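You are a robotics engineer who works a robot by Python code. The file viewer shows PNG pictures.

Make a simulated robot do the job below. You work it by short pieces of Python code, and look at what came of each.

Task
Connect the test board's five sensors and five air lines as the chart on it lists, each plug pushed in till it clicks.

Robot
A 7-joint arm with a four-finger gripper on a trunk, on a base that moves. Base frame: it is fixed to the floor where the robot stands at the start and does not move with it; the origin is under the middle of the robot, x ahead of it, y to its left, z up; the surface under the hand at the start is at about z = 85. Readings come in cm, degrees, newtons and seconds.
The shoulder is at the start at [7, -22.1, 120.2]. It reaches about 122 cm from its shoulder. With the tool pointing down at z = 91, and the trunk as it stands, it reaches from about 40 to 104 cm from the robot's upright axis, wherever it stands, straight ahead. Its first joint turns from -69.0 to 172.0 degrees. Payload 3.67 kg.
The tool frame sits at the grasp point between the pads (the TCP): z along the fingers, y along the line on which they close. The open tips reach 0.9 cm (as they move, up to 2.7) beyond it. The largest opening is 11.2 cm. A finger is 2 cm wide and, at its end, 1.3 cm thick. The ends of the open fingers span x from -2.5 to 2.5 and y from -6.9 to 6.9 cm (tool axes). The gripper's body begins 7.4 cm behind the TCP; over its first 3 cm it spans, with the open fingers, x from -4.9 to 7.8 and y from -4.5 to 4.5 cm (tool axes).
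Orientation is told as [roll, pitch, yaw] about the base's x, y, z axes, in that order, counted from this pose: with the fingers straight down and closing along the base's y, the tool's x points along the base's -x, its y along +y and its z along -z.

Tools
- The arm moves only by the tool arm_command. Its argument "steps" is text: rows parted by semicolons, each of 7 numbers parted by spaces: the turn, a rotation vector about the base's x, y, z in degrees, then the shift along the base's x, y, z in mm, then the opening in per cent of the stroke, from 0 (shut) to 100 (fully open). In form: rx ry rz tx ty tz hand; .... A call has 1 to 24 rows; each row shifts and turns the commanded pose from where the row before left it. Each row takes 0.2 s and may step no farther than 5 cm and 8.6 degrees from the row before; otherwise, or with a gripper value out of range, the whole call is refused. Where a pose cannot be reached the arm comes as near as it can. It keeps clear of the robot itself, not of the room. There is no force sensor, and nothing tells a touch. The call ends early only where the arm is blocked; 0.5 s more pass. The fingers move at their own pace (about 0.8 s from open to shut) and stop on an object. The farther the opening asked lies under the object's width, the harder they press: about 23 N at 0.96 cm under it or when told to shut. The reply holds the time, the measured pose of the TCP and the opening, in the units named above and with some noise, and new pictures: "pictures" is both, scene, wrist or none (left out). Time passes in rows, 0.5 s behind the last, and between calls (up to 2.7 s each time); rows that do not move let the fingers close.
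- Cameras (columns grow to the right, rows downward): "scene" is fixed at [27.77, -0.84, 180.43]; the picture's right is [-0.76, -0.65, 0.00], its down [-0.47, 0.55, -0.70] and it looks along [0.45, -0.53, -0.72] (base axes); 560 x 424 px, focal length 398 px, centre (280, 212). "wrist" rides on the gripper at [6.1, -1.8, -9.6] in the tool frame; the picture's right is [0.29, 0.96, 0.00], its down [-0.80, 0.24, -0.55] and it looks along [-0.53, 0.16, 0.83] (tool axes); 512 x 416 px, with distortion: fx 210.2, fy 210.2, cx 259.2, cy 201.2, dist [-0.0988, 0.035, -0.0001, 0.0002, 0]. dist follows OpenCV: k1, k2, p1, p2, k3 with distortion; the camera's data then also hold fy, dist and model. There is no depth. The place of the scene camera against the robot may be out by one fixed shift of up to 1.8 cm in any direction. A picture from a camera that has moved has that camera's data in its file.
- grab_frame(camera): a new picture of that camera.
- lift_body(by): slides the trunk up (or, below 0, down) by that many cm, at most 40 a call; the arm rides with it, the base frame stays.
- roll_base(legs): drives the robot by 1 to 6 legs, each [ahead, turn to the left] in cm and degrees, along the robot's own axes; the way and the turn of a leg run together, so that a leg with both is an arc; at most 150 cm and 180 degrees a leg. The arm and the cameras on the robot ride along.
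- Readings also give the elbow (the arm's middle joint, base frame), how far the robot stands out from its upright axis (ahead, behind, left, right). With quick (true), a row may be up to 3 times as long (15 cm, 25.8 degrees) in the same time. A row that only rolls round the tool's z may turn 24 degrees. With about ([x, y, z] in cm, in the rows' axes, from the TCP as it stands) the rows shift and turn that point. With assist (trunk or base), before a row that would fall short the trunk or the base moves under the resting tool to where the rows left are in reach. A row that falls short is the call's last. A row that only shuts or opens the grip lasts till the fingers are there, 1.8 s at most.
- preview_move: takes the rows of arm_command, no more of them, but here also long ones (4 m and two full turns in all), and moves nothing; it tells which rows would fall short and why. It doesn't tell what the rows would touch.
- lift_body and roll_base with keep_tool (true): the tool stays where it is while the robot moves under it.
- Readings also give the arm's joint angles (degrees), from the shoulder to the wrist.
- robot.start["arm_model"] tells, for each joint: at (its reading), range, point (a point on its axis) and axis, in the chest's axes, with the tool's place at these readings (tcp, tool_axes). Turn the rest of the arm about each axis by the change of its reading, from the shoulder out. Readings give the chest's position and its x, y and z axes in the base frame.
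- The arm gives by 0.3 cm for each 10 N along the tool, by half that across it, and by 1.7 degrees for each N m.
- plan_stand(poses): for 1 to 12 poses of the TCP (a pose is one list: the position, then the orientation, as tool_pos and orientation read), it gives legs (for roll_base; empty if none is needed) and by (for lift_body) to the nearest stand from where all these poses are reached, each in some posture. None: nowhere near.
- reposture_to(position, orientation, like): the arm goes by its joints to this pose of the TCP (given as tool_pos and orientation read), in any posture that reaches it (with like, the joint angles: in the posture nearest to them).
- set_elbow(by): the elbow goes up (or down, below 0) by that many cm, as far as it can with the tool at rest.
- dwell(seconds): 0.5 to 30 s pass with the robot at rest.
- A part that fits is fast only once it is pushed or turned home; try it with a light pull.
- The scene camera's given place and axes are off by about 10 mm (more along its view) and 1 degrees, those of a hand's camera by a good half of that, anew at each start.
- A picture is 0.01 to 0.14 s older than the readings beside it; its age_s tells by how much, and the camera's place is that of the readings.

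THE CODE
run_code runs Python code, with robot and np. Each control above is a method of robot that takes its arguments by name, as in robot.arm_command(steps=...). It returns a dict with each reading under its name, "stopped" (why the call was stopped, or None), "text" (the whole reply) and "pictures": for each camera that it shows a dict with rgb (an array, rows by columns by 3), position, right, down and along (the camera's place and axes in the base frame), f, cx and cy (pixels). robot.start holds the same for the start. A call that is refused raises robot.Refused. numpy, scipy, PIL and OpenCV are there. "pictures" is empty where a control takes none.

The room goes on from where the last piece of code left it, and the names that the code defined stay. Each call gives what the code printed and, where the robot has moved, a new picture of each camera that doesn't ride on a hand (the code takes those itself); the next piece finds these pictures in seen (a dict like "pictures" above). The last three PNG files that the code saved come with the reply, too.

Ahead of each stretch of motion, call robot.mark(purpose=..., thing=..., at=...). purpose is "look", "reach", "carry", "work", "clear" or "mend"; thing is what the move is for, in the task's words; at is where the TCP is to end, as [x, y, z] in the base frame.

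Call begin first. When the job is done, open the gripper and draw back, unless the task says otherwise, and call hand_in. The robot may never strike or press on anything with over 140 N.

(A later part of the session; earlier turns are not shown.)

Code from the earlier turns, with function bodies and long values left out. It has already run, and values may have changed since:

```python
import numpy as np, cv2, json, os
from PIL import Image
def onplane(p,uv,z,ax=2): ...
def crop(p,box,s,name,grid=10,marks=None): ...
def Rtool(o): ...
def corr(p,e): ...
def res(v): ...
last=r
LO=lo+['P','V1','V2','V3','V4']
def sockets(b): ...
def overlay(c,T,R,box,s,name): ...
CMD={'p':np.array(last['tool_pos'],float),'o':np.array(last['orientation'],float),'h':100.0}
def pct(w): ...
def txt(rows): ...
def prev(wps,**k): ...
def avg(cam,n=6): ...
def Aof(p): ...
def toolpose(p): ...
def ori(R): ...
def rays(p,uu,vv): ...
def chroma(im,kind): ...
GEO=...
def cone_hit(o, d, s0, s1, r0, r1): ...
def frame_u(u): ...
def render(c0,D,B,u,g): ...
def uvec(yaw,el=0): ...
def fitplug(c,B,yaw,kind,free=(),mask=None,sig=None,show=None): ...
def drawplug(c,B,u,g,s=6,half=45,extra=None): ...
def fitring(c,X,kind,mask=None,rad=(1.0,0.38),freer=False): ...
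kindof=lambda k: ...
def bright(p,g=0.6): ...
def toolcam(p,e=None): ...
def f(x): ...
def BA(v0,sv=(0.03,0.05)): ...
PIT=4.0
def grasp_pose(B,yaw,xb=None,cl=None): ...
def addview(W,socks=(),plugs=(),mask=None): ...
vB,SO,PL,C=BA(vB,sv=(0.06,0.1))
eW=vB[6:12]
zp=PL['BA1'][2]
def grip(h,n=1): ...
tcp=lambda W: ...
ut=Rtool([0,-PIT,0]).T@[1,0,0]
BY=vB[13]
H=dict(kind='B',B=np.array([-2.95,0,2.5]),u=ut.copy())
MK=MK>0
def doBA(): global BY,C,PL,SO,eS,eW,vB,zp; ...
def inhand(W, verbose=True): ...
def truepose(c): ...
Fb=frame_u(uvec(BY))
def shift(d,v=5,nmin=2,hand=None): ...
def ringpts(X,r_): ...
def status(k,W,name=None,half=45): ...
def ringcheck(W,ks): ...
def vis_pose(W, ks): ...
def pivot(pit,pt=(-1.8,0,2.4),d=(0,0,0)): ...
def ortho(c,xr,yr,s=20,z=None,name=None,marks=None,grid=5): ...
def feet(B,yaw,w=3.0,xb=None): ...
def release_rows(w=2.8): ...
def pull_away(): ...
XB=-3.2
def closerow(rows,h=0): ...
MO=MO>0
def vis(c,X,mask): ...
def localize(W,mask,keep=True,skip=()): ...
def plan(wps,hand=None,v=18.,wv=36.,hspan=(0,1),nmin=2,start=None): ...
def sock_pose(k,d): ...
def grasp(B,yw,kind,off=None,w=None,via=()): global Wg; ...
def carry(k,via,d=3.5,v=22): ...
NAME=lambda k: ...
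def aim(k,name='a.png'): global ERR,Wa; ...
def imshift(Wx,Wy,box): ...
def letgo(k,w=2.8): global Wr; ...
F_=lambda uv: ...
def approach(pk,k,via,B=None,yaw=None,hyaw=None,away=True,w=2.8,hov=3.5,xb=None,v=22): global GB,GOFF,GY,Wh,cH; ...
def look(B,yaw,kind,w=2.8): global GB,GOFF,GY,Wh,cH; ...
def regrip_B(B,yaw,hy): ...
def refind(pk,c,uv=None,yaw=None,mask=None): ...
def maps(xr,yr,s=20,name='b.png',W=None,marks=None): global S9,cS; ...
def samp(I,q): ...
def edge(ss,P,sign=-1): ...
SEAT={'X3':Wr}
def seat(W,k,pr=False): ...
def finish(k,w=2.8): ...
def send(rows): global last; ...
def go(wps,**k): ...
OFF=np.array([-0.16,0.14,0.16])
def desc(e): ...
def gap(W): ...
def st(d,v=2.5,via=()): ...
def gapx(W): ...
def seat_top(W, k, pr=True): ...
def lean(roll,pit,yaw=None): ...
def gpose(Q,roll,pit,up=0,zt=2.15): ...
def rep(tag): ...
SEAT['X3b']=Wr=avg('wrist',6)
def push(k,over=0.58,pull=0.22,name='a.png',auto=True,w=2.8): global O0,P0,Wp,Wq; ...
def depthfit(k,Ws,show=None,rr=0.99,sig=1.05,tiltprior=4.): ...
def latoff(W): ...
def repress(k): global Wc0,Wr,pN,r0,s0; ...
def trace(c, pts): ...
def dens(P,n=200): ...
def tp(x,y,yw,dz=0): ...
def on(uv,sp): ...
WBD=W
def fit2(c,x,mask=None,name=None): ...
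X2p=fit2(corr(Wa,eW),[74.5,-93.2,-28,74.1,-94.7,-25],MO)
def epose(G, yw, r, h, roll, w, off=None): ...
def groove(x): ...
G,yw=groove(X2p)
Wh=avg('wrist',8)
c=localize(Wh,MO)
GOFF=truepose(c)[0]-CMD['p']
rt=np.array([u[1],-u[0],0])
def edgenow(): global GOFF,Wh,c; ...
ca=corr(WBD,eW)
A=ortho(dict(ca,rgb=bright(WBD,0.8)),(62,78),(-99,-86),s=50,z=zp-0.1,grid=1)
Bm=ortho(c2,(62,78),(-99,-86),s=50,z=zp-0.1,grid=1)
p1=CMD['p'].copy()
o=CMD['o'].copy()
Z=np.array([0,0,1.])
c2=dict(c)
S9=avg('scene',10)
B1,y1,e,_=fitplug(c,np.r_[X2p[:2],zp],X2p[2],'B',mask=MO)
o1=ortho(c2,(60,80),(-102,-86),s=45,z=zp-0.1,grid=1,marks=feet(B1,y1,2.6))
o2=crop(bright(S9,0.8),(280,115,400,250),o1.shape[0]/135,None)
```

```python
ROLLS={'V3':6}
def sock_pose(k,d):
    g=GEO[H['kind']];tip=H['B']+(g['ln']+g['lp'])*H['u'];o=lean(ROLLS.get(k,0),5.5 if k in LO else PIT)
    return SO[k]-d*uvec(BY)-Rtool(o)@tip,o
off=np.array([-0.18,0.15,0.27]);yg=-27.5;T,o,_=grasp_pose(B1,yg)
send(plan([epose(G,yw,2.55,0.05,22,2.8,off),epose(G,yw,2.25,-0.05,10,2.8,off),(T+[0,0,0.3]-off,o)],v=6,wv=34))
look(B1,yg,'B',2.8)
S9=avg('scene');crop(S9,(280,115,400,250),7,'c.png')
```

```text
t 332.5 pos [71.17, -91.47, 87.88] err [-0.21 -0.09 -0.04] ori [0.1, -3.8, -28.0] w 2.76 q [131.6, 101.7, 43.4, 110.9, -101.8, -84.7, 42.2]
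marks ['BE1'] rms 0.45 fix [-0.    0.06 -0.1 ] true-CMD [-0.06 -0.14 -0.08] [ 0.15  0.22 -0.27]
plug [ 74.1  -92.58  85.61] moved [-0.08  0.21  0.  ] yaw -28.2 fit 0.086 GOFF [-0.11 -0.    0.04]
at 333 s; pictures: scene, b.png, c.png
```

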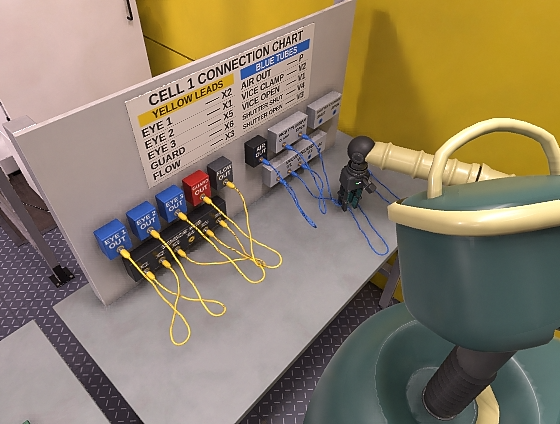

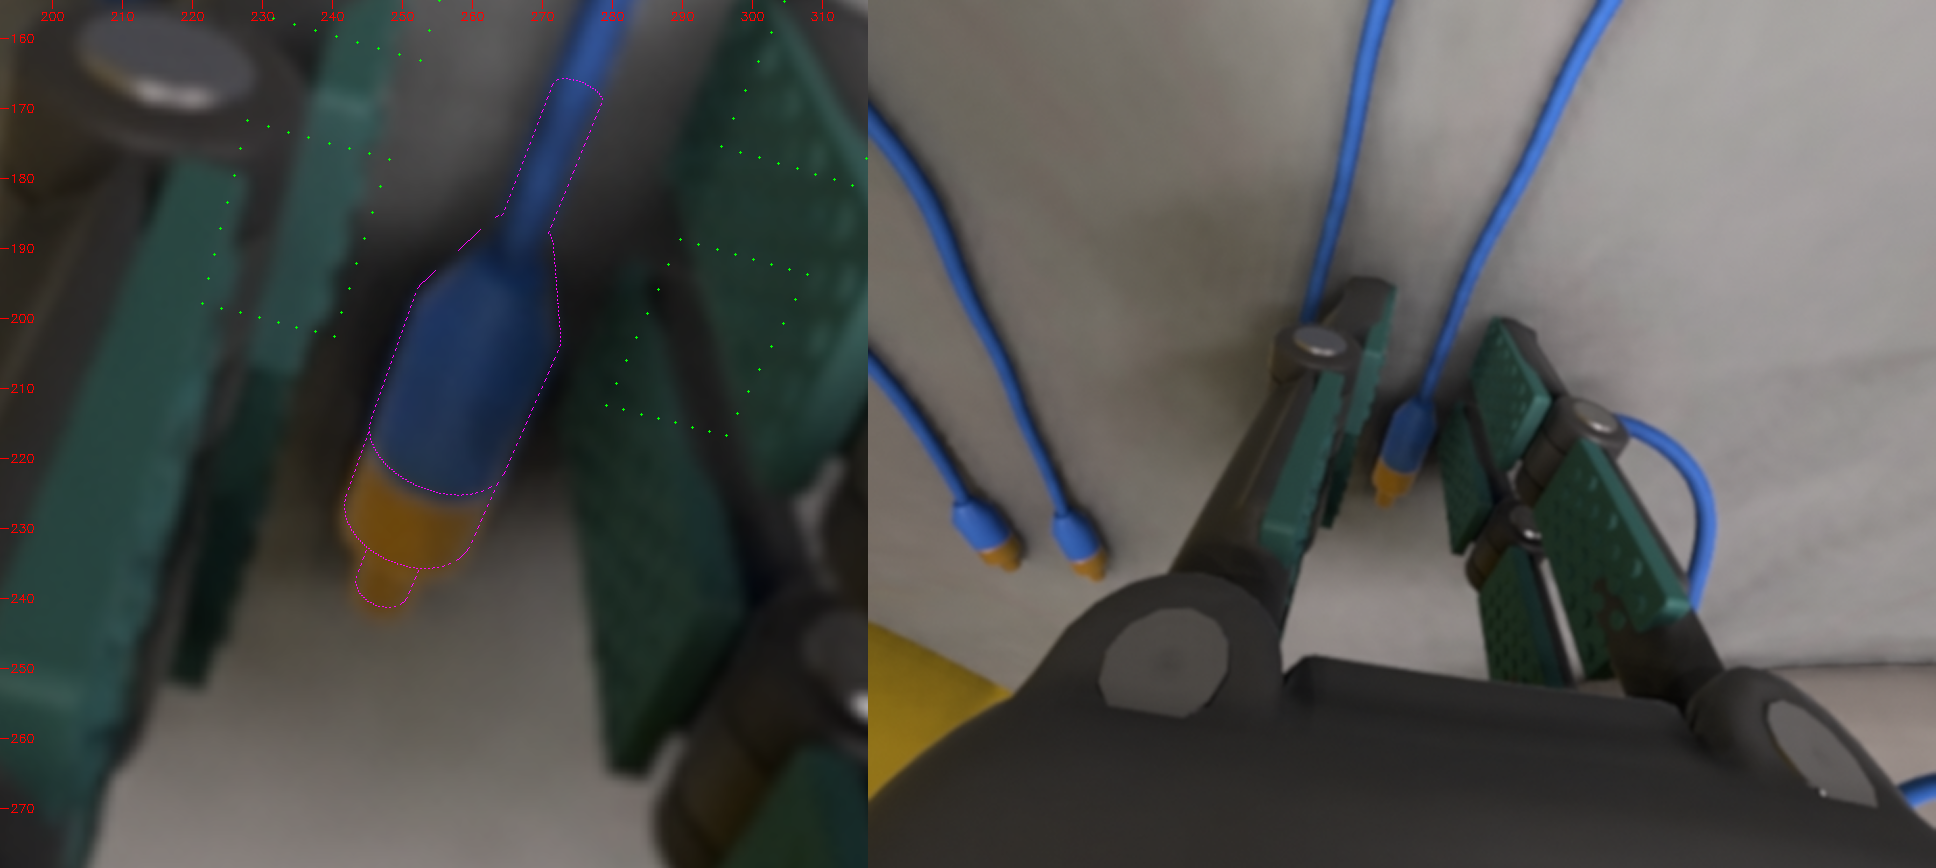

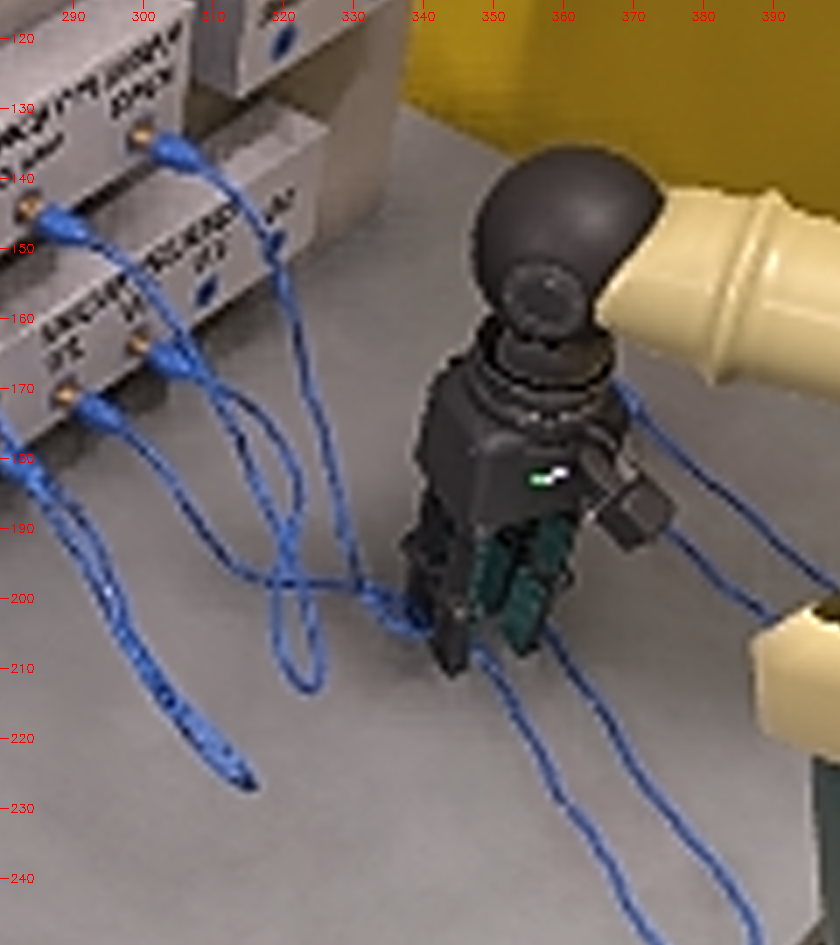

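```python
grasp(GB,GY,'B',off=np.r_[GOFF[:2],-0.04])
carry('V3',[(np.array([71.2,-92.8,90.2]),np.array([1,-4,-25.])),(np.array([73.0,-97.5,92.0]),np.array([4,-5,-17.])),(np.array([78.5,-97.0,95.0]),None)],v=16)
aim('V3','c.png')
maps((48,95),(-115,-70),s=17)
```

```text
t 334.6 pos [71.0, -90.92, 88.18] err [-0.24  0.07  0.25] ori [0.1, -4.2, -28.4] w 1.42 q [131.6, 101.7, 43.7, 112.3, -102.4, -85.1, 44.1]
edge shift along axis -0.032 step 0.91
t 337.0 pos [82.6, -95.03, 95.66] err [-0.14  0.45  0.28] ori [5.9, -5.7, -3.1] w 1.42 q [134.9, 87.0, 41.0, 95.3, -84.6, -79.2, 11.1]
no landmarks
edge shift along axis -0.042 step 0.77
ring fit [-0.01 -0.21 -0.04] 3.9 socket - tip [ 3.63 -0.25 -0.22]
at 337 s; pictures: scene, c.png, b.png
```

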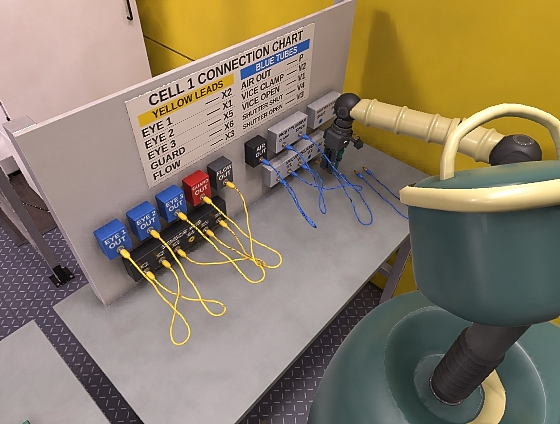

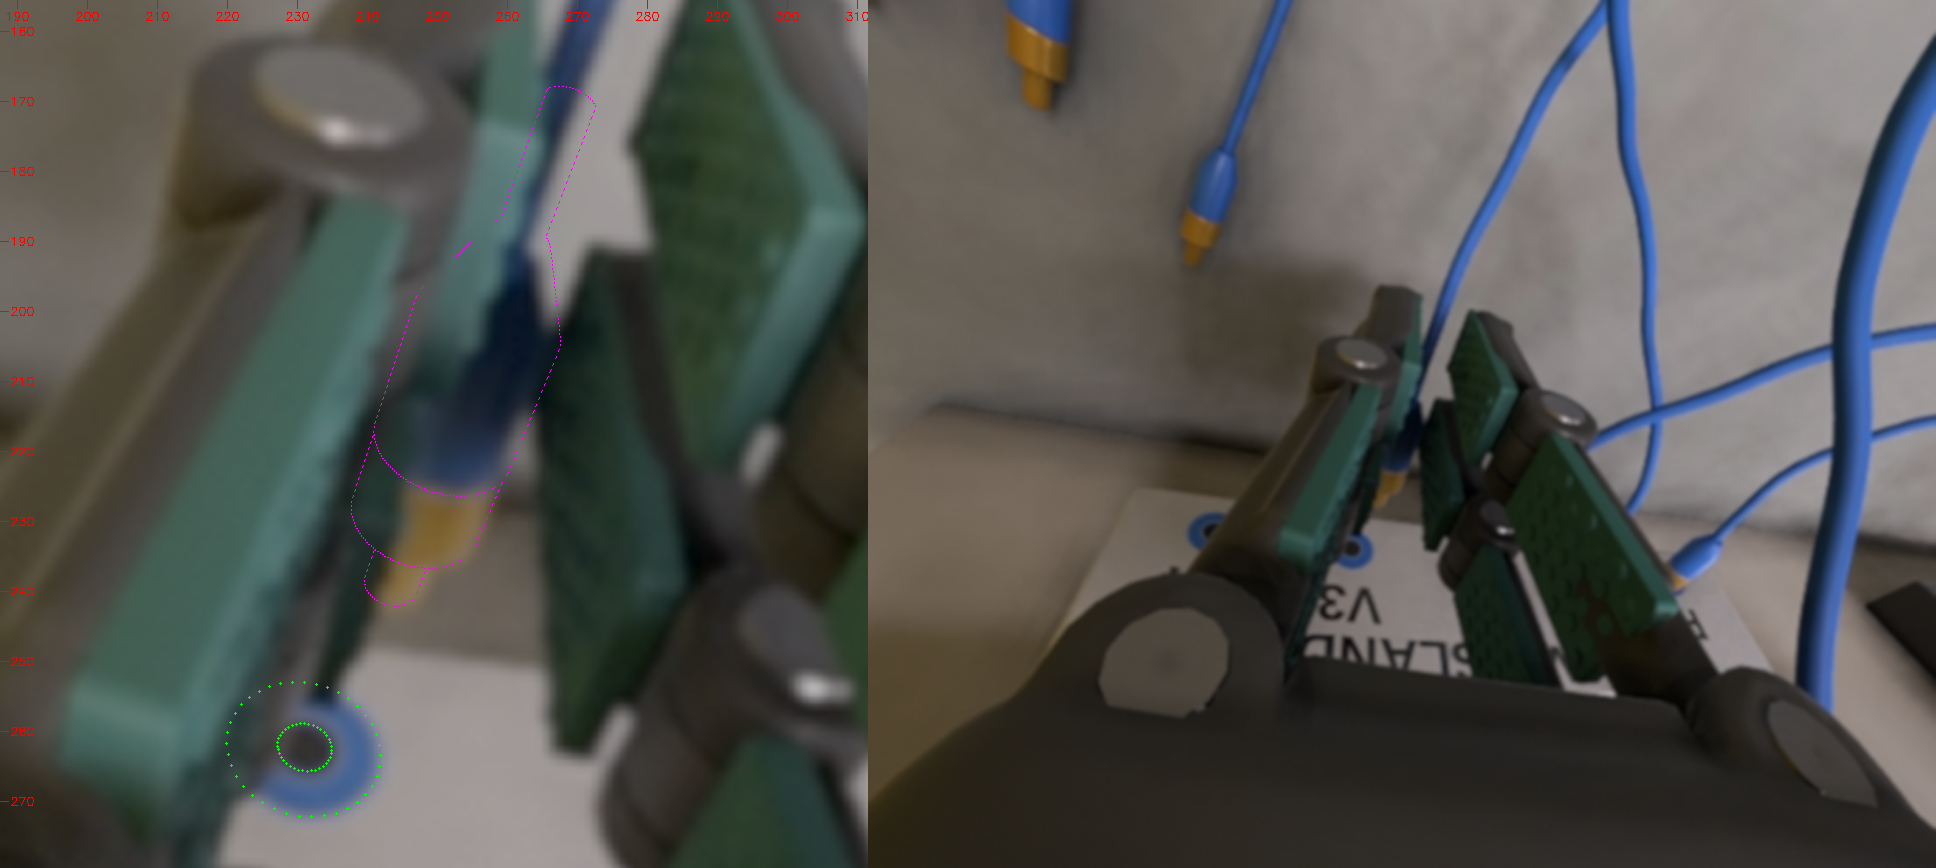

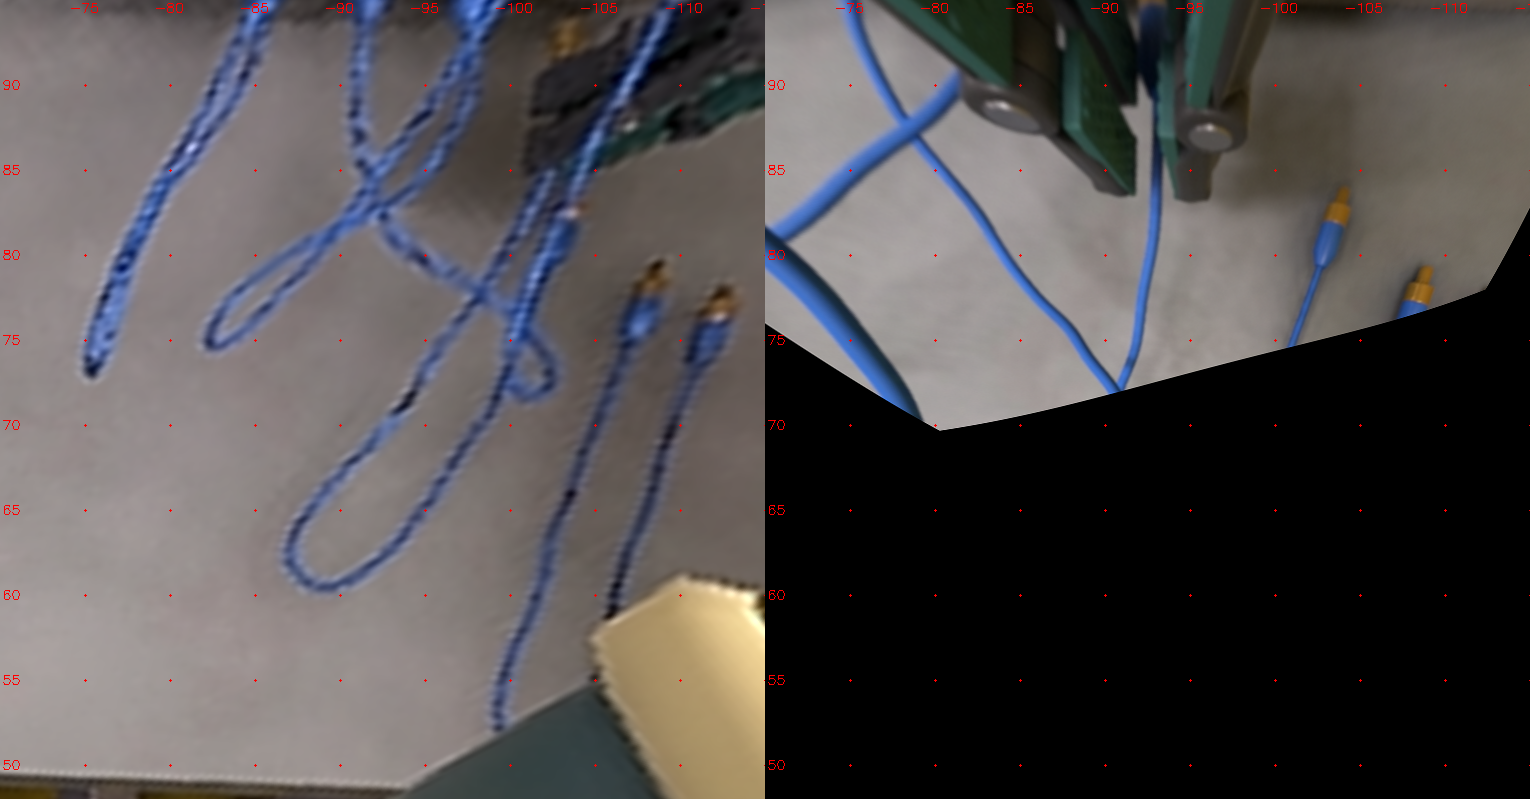

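```python
aim('V3','c.png');print(Fb.T@(truepose(corr(Wa,eW))[0]-CMD['p']))
cur=Fb.T@(np.array(last['tool_pos'])-CMD['p'])
ERR=ERR+np.array([0,0.4*(cur[1]-0.14),0.3*(cur[2]-0.16)]);print('used',ERR.round(2))
if push('V3'): SEAT['V3']=Wr;seat(Wr,'V3')
maps((48,95),(-120,-75),s=17)
```

```text
no landmarks
edge shift along axis -0.041 step 0.77
ring fit [-0.01 -0.21 -0.04] 3.9 socket - tip [ 3.64 -0.25 -0.22]
[-0.26610577  0.20485486  0.33926762]
used [ 3.64 -0.13 -0.19]
t 339.0 pos [87.34, -95.44, 95.52] err [-0.69  0.36  0.33] ori [5.6, -5.2, -2.9] w 1.32 q [130.3, 78.8, 38.9, 86.4, -77.1, -73.4, 6.6]
pin depth 0.33 lag [ 0.55  0.1  -0.05] slid -0.78 gap 20.82
NOT SURE
at 339 s; pictures: scene, c.png, a.png, b.png
```

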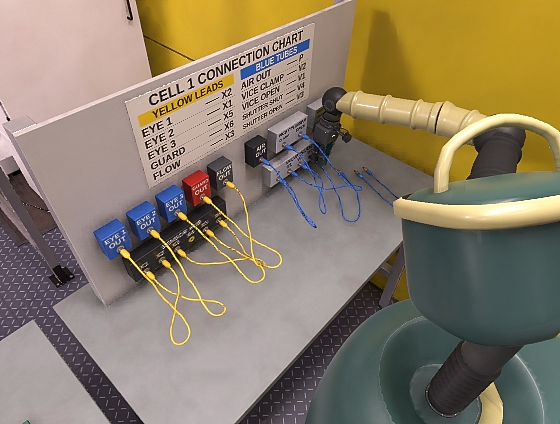

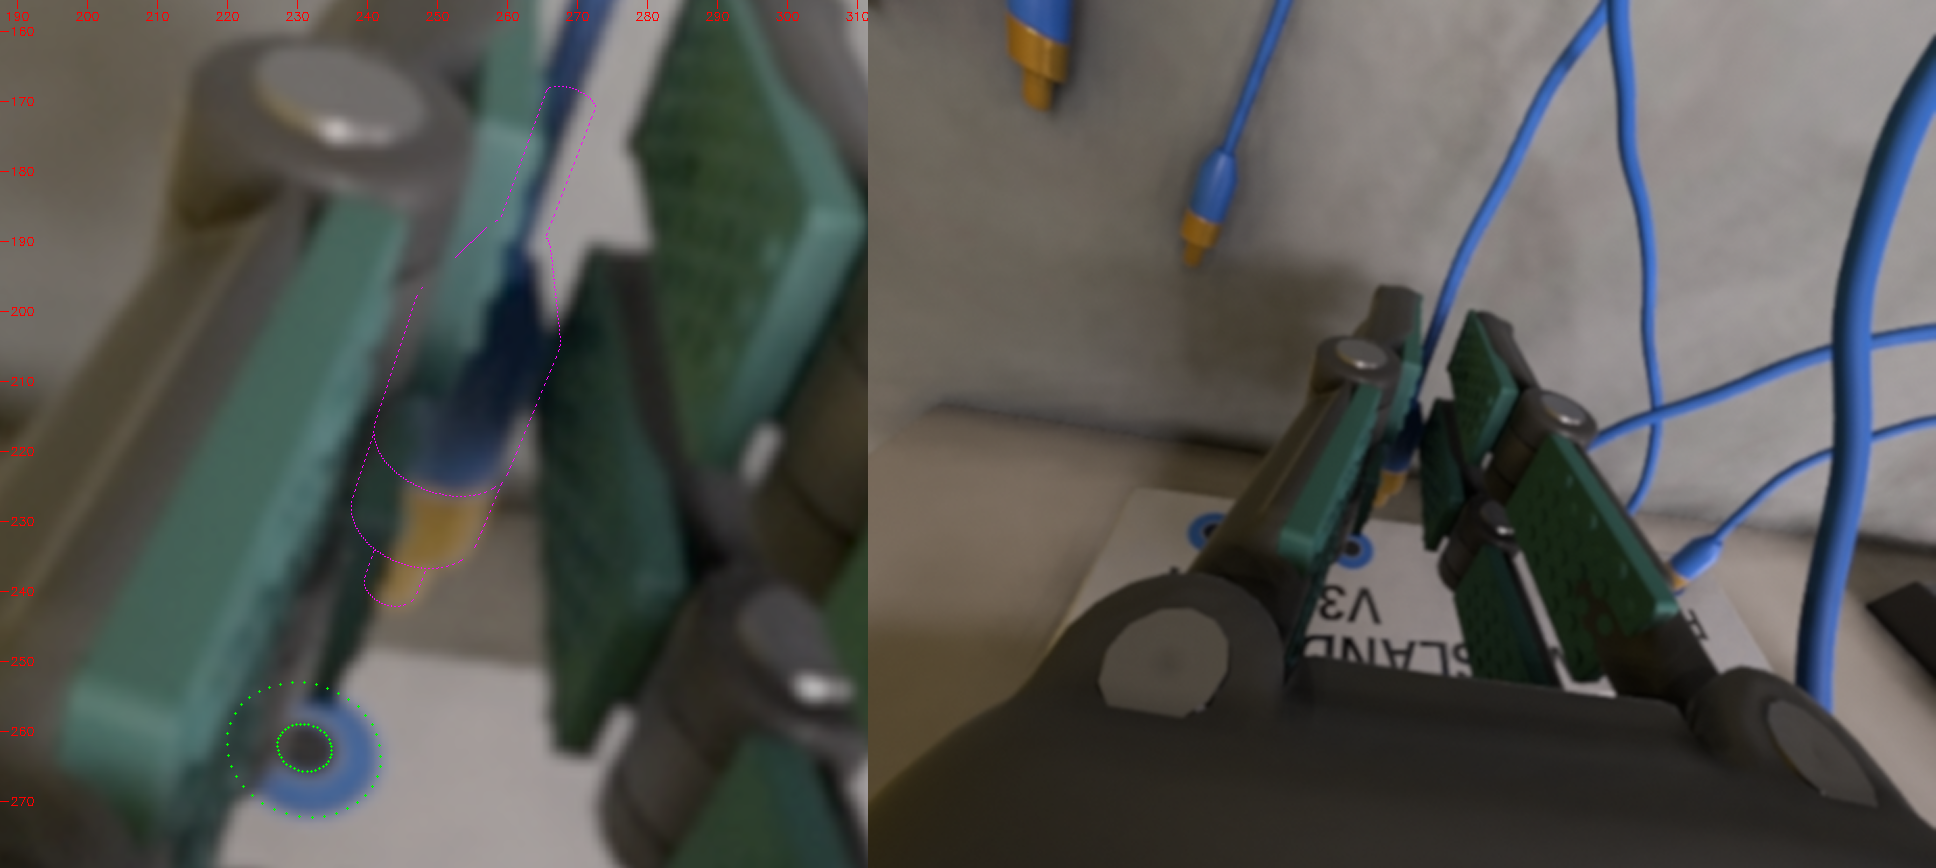

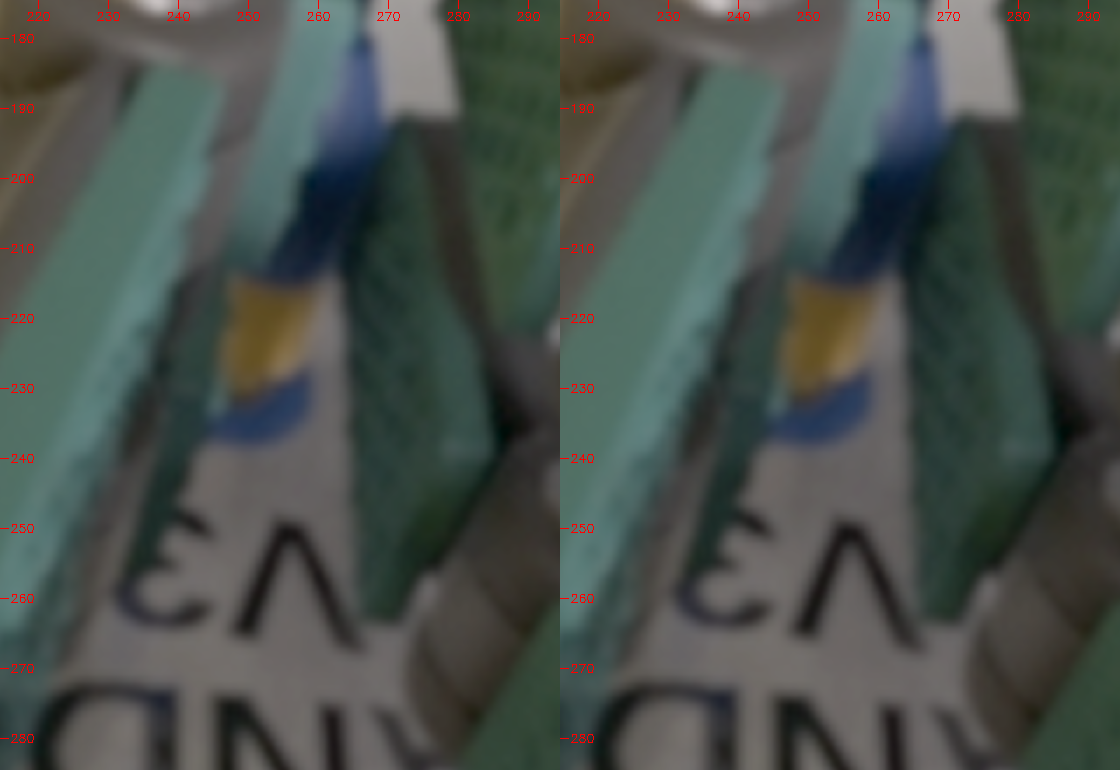

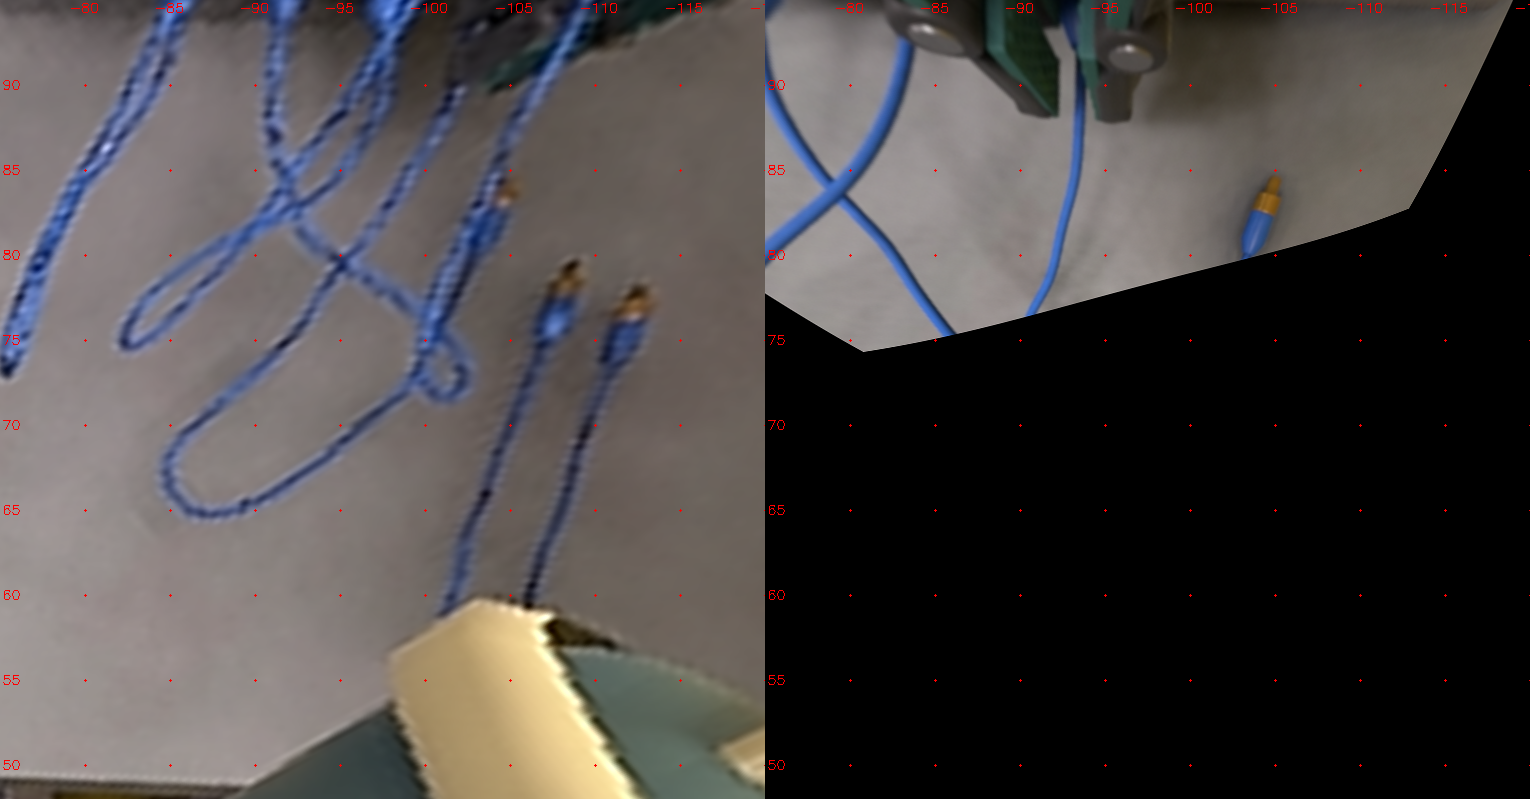

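```python
W=avg('wrist',16);c=corr(W,eW);T,R=truepose(c)
c2=dict(c);c2['rgb']=bright(W,0.5)
X,e,_=fitring(c,SO['V3'],'B',rad=(0.99,0.35),mask=MK);print((X-SO['V3']).round(2),e,'TCP-socket',(Fb.T@(T-SO['V3'])).round(2))
Bh=H['B']-0.95*H['u']
o1=drawplug(c2,T+R@Bh,R@H['u'],GEO['B'],s=12,half=42,extra=[ringpts(SO['V3'],0.99),ringpts(SO['V3'],0.35)])
o2=crop(c2,(218,165,302,249),12,None)
Image.fromarray(np.hstack([o1,o2[:o1.shape[0]]])).save('a.png')
S9=avg('scene',12);crop(bright(S9,0.7),(290,115,360,185),14,'c.png')
```

```text
[-0.   -0.13 -0.05] 1.5 TCP-socket [-4.48 -0.3   2.25]
at 339 s; pictures: c.png
```

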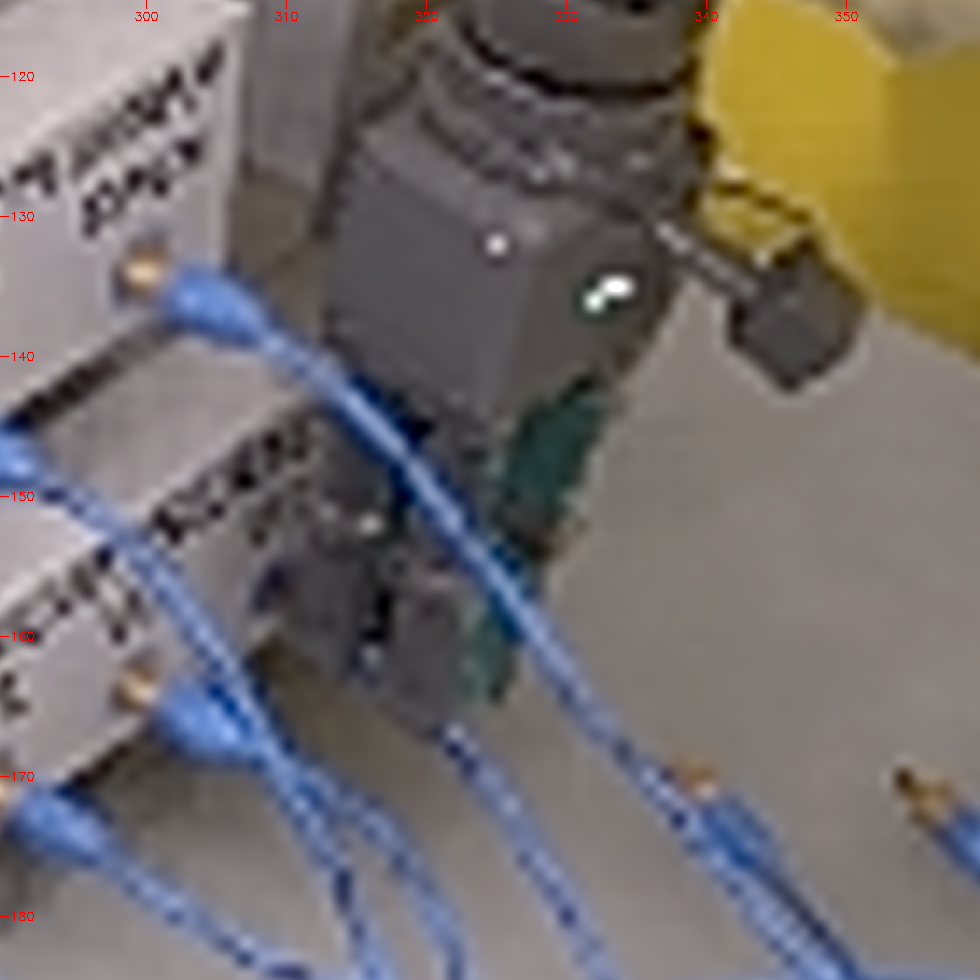

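View /tmp/a.png

```text
The path /tmp/a.png does not exist. Please provide a valid path.
```

```python
print(o1.shape,o2.shape)
Image.fromarray(np.hstack([o1,o2[:o1.shape[0]]])).save('d.png')
```

```text
(1008, 1008, 3) (1008, 1008, 3)
at 339 s; pictures: none, as the robot has not moved
```

```python
Image.fromarray(cv2.resize(np.hstack([o1,o2]),None,fx=0.85,fy=0.85,interpolation=cv2.INTER_AREA)).save('a.png')
```

```text
at 339 s; pictures: a.png
```

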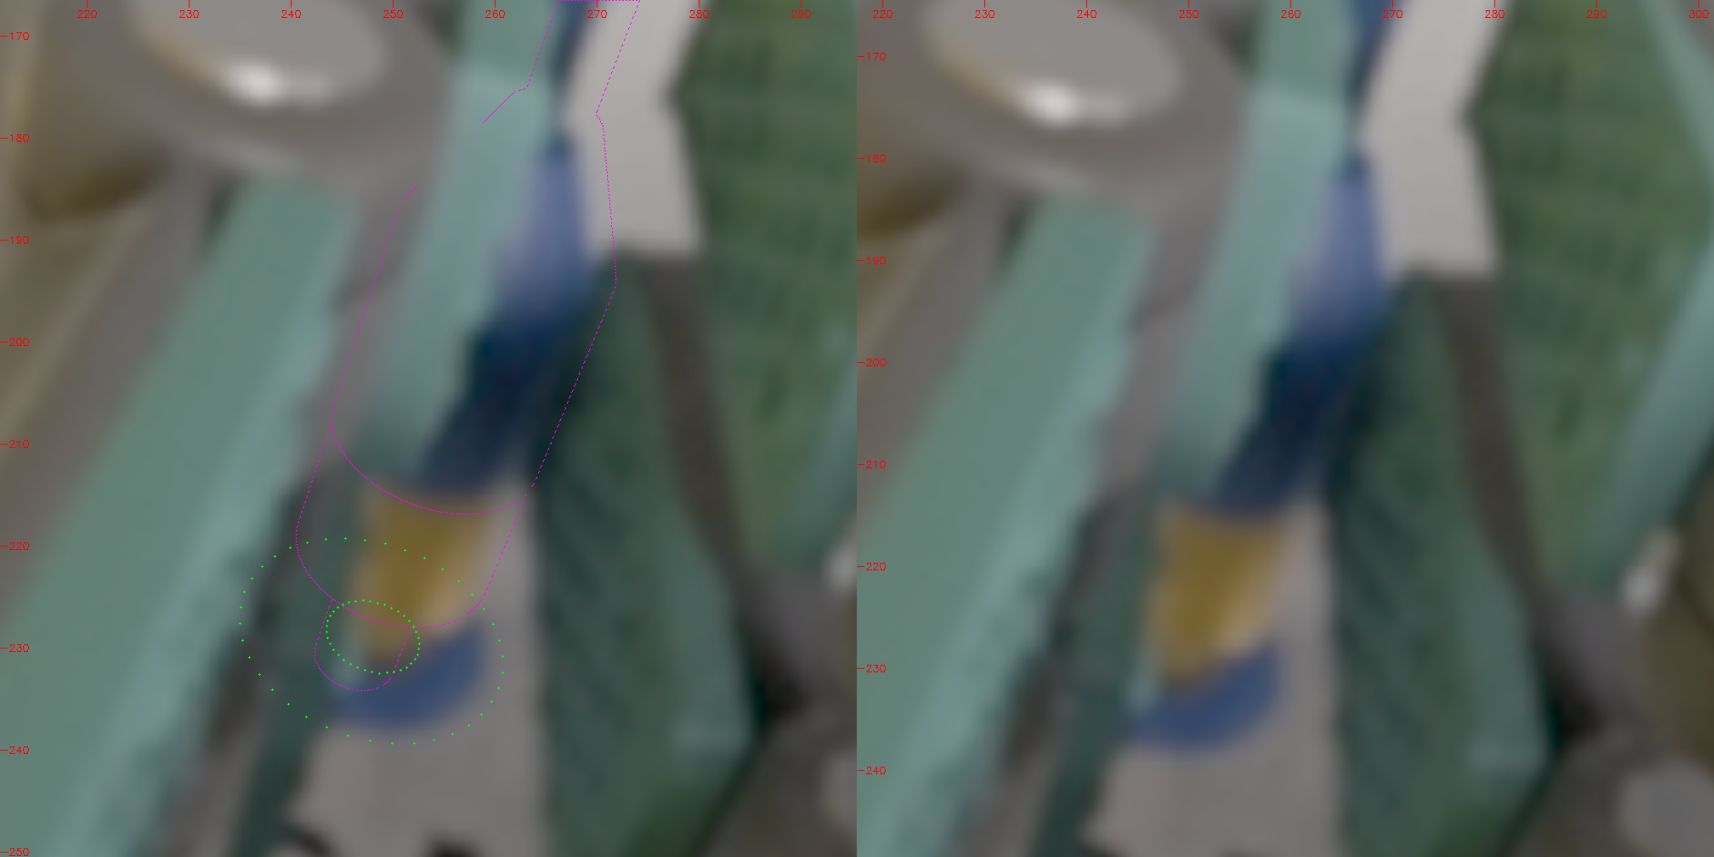

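```python
Bl=SO['V3']-5.6*Fb[:,0]+[0,-0.3,0];Bl[2]=zp;T,o,_=grasp_pose(Bl,BY);print(T)
robot.mark(purpose='mend',thing=NAME('V3'),at=T.round(1).tolist())
off=np.array([-0.15,0.15,0.2])
send(closerow(plan([(CMD['p']+Fb@[-2.6,0,-0.3],lean(5,5.3)),(T+[0,0,2.5]-off,lean(1,4.2)),(T+[0,0,0.05]-off,o)],v=12),pct(2.5)))
look(Bl-1.1*uvec(BY),BY+3,'B',2.5)
```

```text
[ 82.74782836 -95.42162461  87.88559693]
t 341.5 pos [82.67, -95.24, 88.37] err [-0.23  0.33  0.63] ori [0.0, -4.1, -2.5] w 2.5 q [130.7, 83.7, 34.6, 94.5, -88.4, -70.9, 12.8]
no landmarks
plug [ 84.49 -98.06  85.61] moved [-0.53 -2.55  0.  ] yaw -52.8 fit 0.215 GOFF [-0.23  0.24  0.32]
at 342 s; pictures: scene, b.png
```

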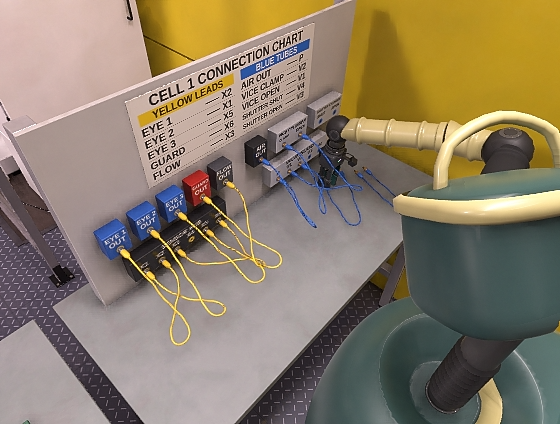

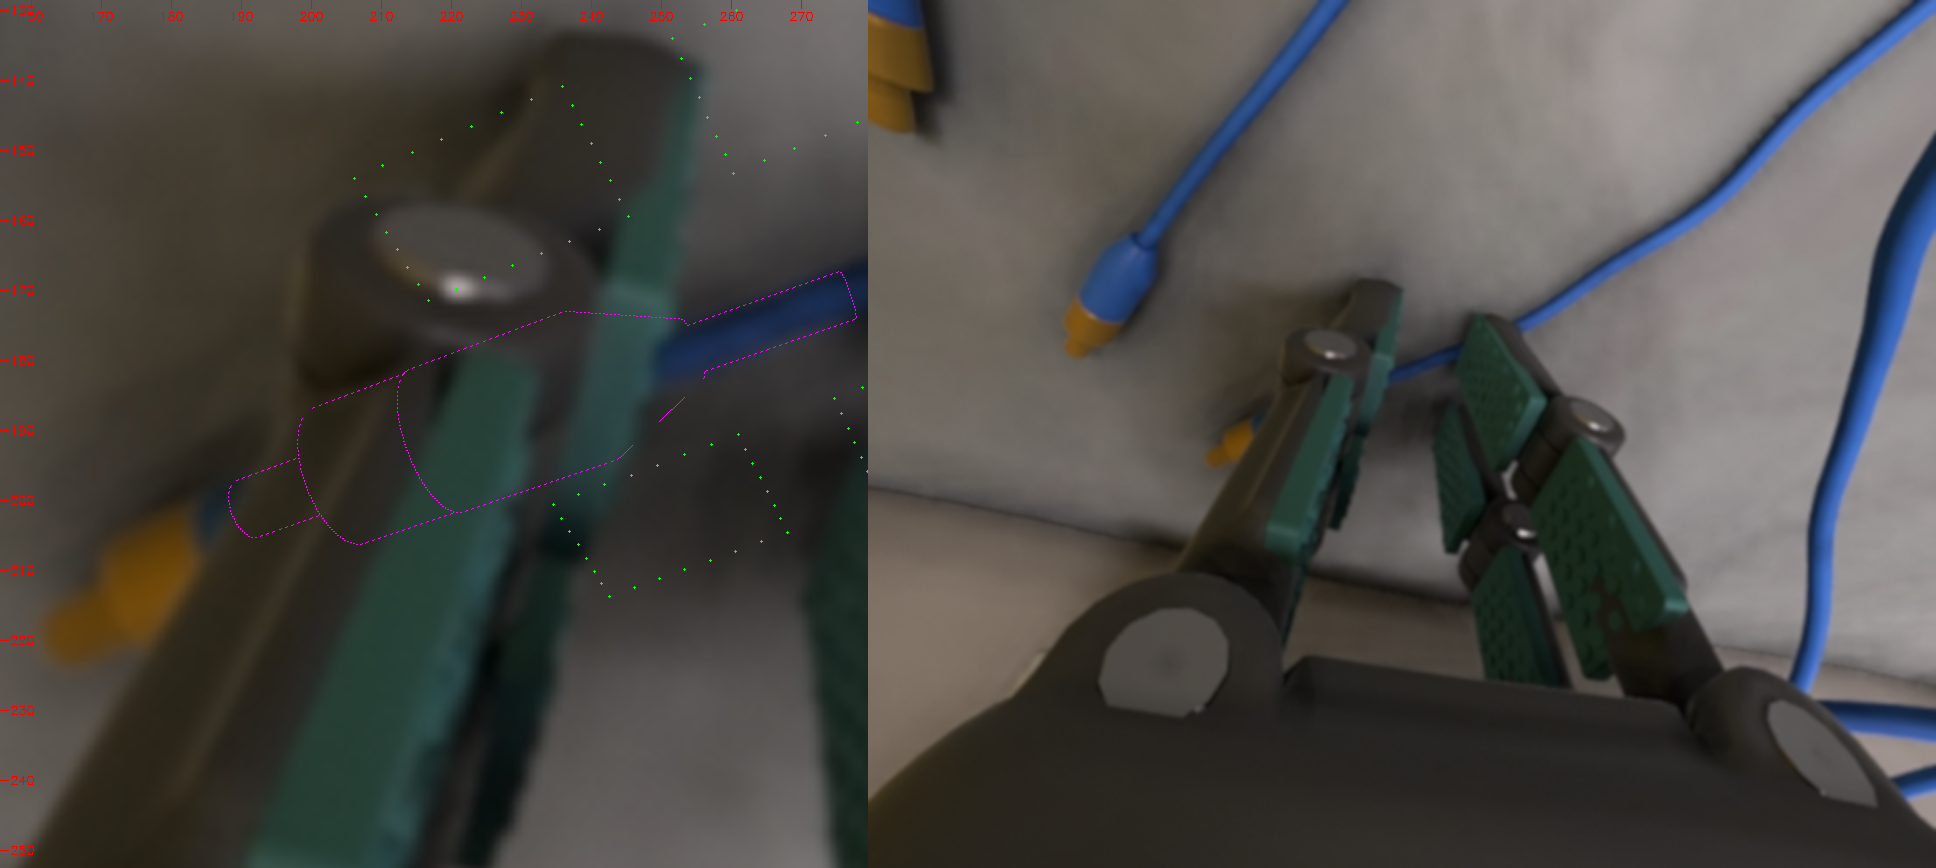

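```python
c=corr(Wh,eW);tip=onplane(c,np.array([165,219.5]),zp);Bb=onplane(c,np.array([186.5,206]),zp);cb_=onplane(c,np.array([255,179]),zp-0.1)
d=tip-cb_;yw=np.degrees(np.arctan2(d[1],d[0]));print(tip,Bb,cb_,yw)
B=tip-2.15*uvec(yw);T,o,_=grasp_pose(B,yw);print(B,T)
B2=onplane(c,np.array([(1105-868)/2.087,300/2.087]),zp);print('other plug',B2)
robot.mark(purpose='mend',thing=NAME('V3'),at=T.round(1).tolist())
go([(CMD['p']+[0,0,2.6],CMD['o']),(T+[0,0,3.5]-OFF,o)],v=10,wv=42,hand=pct(2.8))
look(B,yw,'B',2.8)
S9=avg('scene');crop(S9,(280,100,410,250),7,'c.png')
```

```text
[  88.08470354 -101.57684185   85.60773409] [ 86.28337399 -99.99439429  85.60773409] [ 82.91793783 -95.80160367  85.50773409] -48.18287545753117
[ 86.65117975 -99.97449683  85.60773409] [ 84.40614965 -97.46507715  87.88559693]
other plug [  82.61413579 -104.58645576   85.60773409]
t 344.6 pos [84.29, -97.49, 91.3] err [-0.28  0.12  0.07] ori [-0.2, -4.1, -48.3] w 2.8 q [130.5, 81.1, 36.7, 91.1, -88.5, -74.7, 57.5]
marks ['V4', 'BE1'] rms 0.19 fix [ 0.03  0.19 -0.04] true-CMD [-0.18  0.3   0.14] [-0.02  0.07 -0.05]
plug [ 86.36 -99.59  85.61] moved [-0.29  0.38  0.  ] yaw -43.8 fit 0.09 GOFF [-0.17  0.22  0.15]
at 345 s; pictures: scene, b.png, c.png
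```

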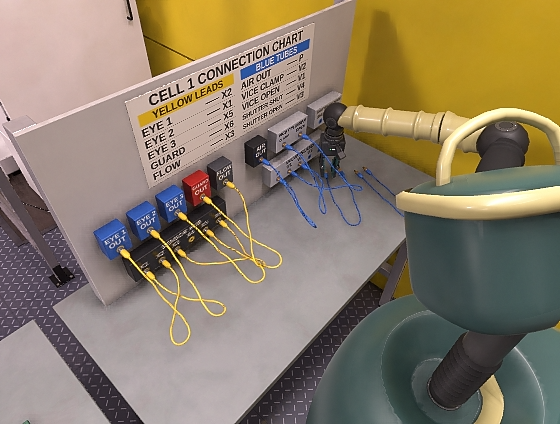

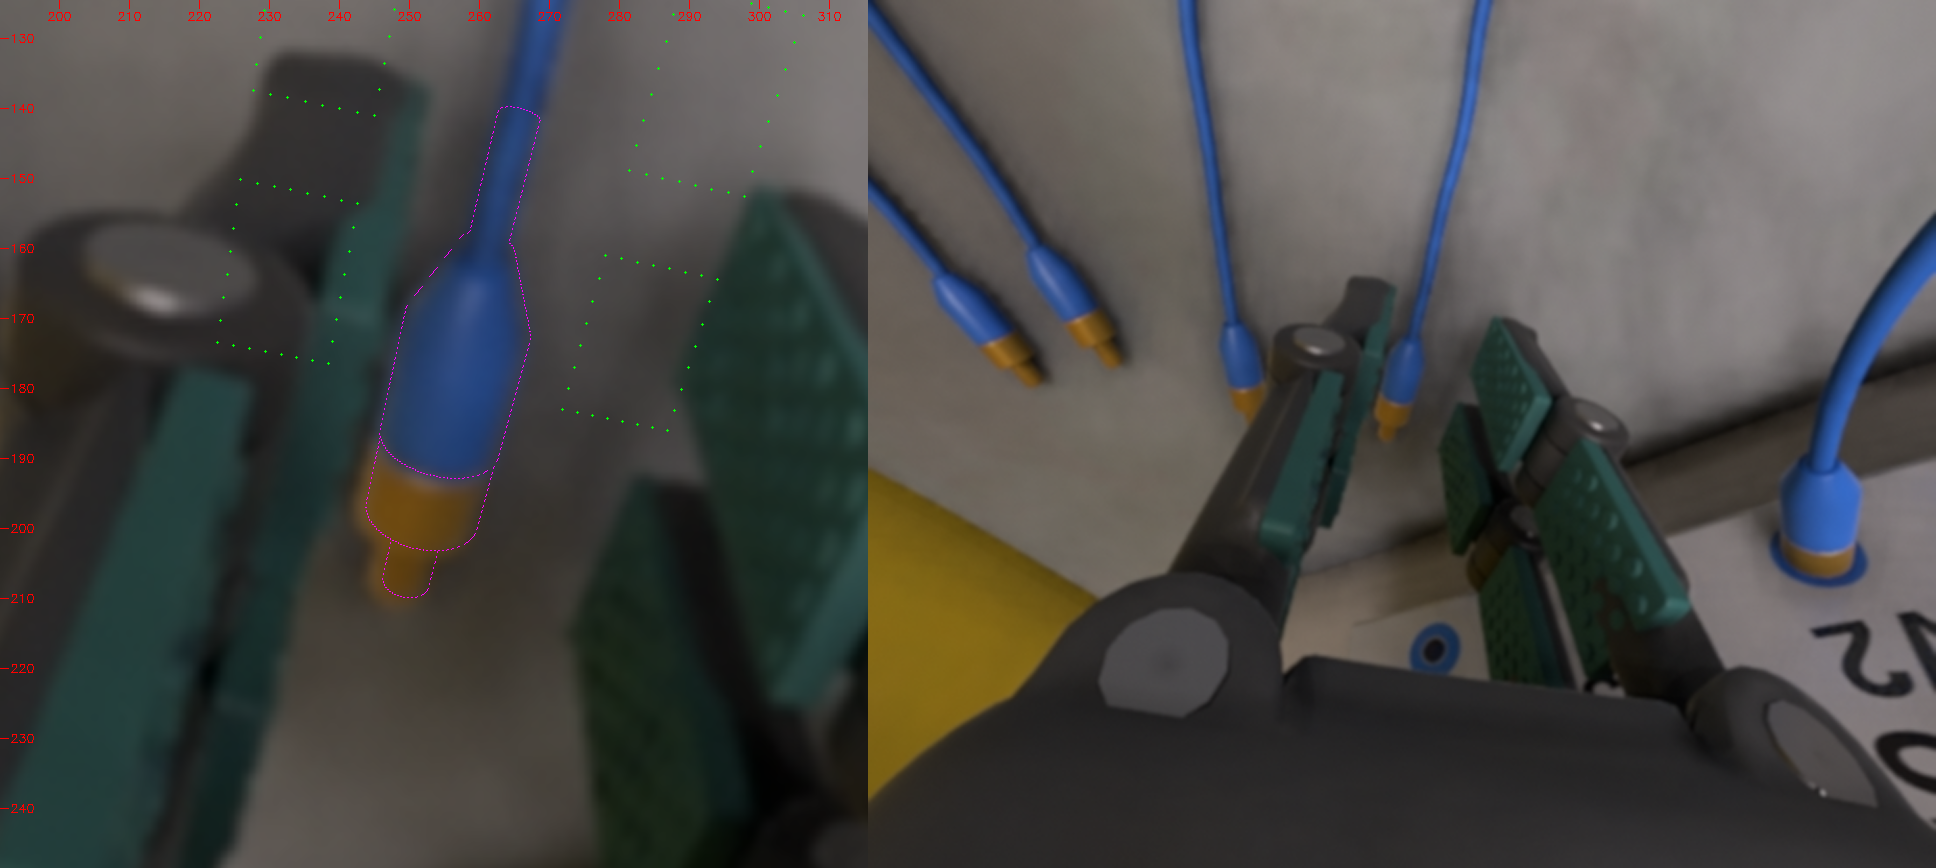

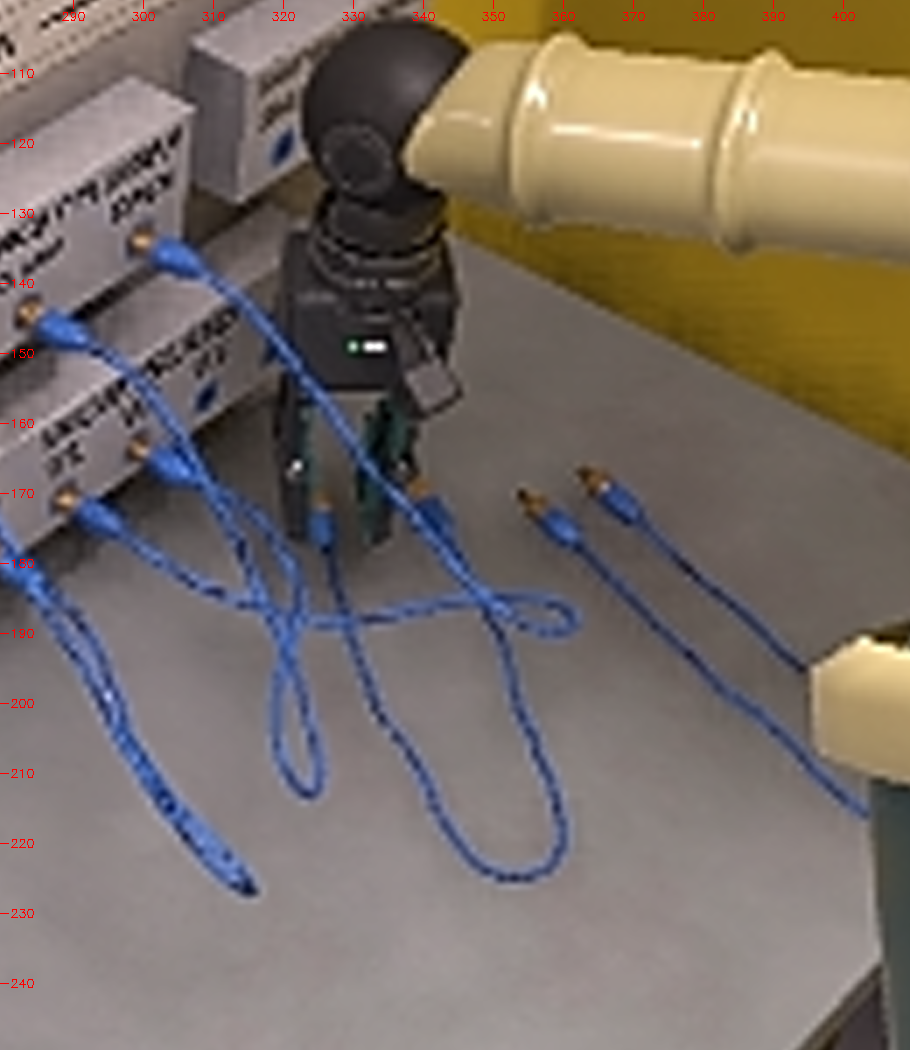

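```python
def grasp(B,yw,kind,off=None,w=None,via=()):
    global Wg
    T,o,zt=grasp_pose(B,yw);off=OFF if off is None else off
    send(plan(list(via)+[(T-off,o)],v=9,wv=36,hand=None if w is None else pct(w),hspan=(0,0.3)))
    zt_=lambda:0.5*(last['tool_pos'][2]+truepose(corr(avg('wrist',4),eW))[0][2]-0.04)
    dz=zt_()-T[2];print('height error',round(dz,2))
    send(closerow(plan([(CMD['p']-[0,0,dz*0.9],o)],v=3,nmin=1)) if abs(dz)>0.1 else [(np.r_[np.zeros(6),0],np.r_[CMD['p'],CMD['o']])])
    dz=zt_()-T[2];print('at grip',round(dz,2))
    H.update(kind=kind,B=np.array([XB,0,zt+0.7*dz]),u=ut.copy());Wg=avg('wrist',4);inhand(Wg)
    assert 1.2<last['grip_width']<1.55,'grip width'
M=GB-1.15*uvec(GY);yw=-45.5;grasp(M+1.15*uvec(yw),yw,'B',off=GOFF)
carry('V3',[(np.array([83.0,-97.0,91.0]),np.array([2,-4.5,-32.]))],v=14)
aim('V3','c.png')
```

```text
t 346.4 pos [83.86, -97.42, 87.99] err [-0.29  0.02  0.26] ori [-0.1, -3.9, -45.7] w 2.8 q [128.3, 80.7, 35.1, 91.2, -88.4, -70.9, 55.3]
height error 0.1
t 347.1 pos [83.94, -97.21, 87.93] err [-0.21  0.23  0.29] ori [-0.1, -3.8, -45.6] w 1.4 q [128.1, 80.6, 35.1, 91.1, -88.3, -70.7, 55.2]
at grip 0.01
edge shift along axis 0.139 step 0.97
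t 349.3 pos [82.67, -95.25, 95.62] err [-0.07  0.23  0.23] ori [5.9, -5.6, -2.8] w 1.4 q [136.4, 86.8, 39.3, 94.6, -84.1, -79.0, 10.1]
no landmarks
edge shift along axis 0.113 step 0.84
ring fit [-0.   -0.09 -0.06] 4.6 socket - tip [ 3.3  -0.08 -0.2 ]
at 349 s; pictures: scene, c.png
```

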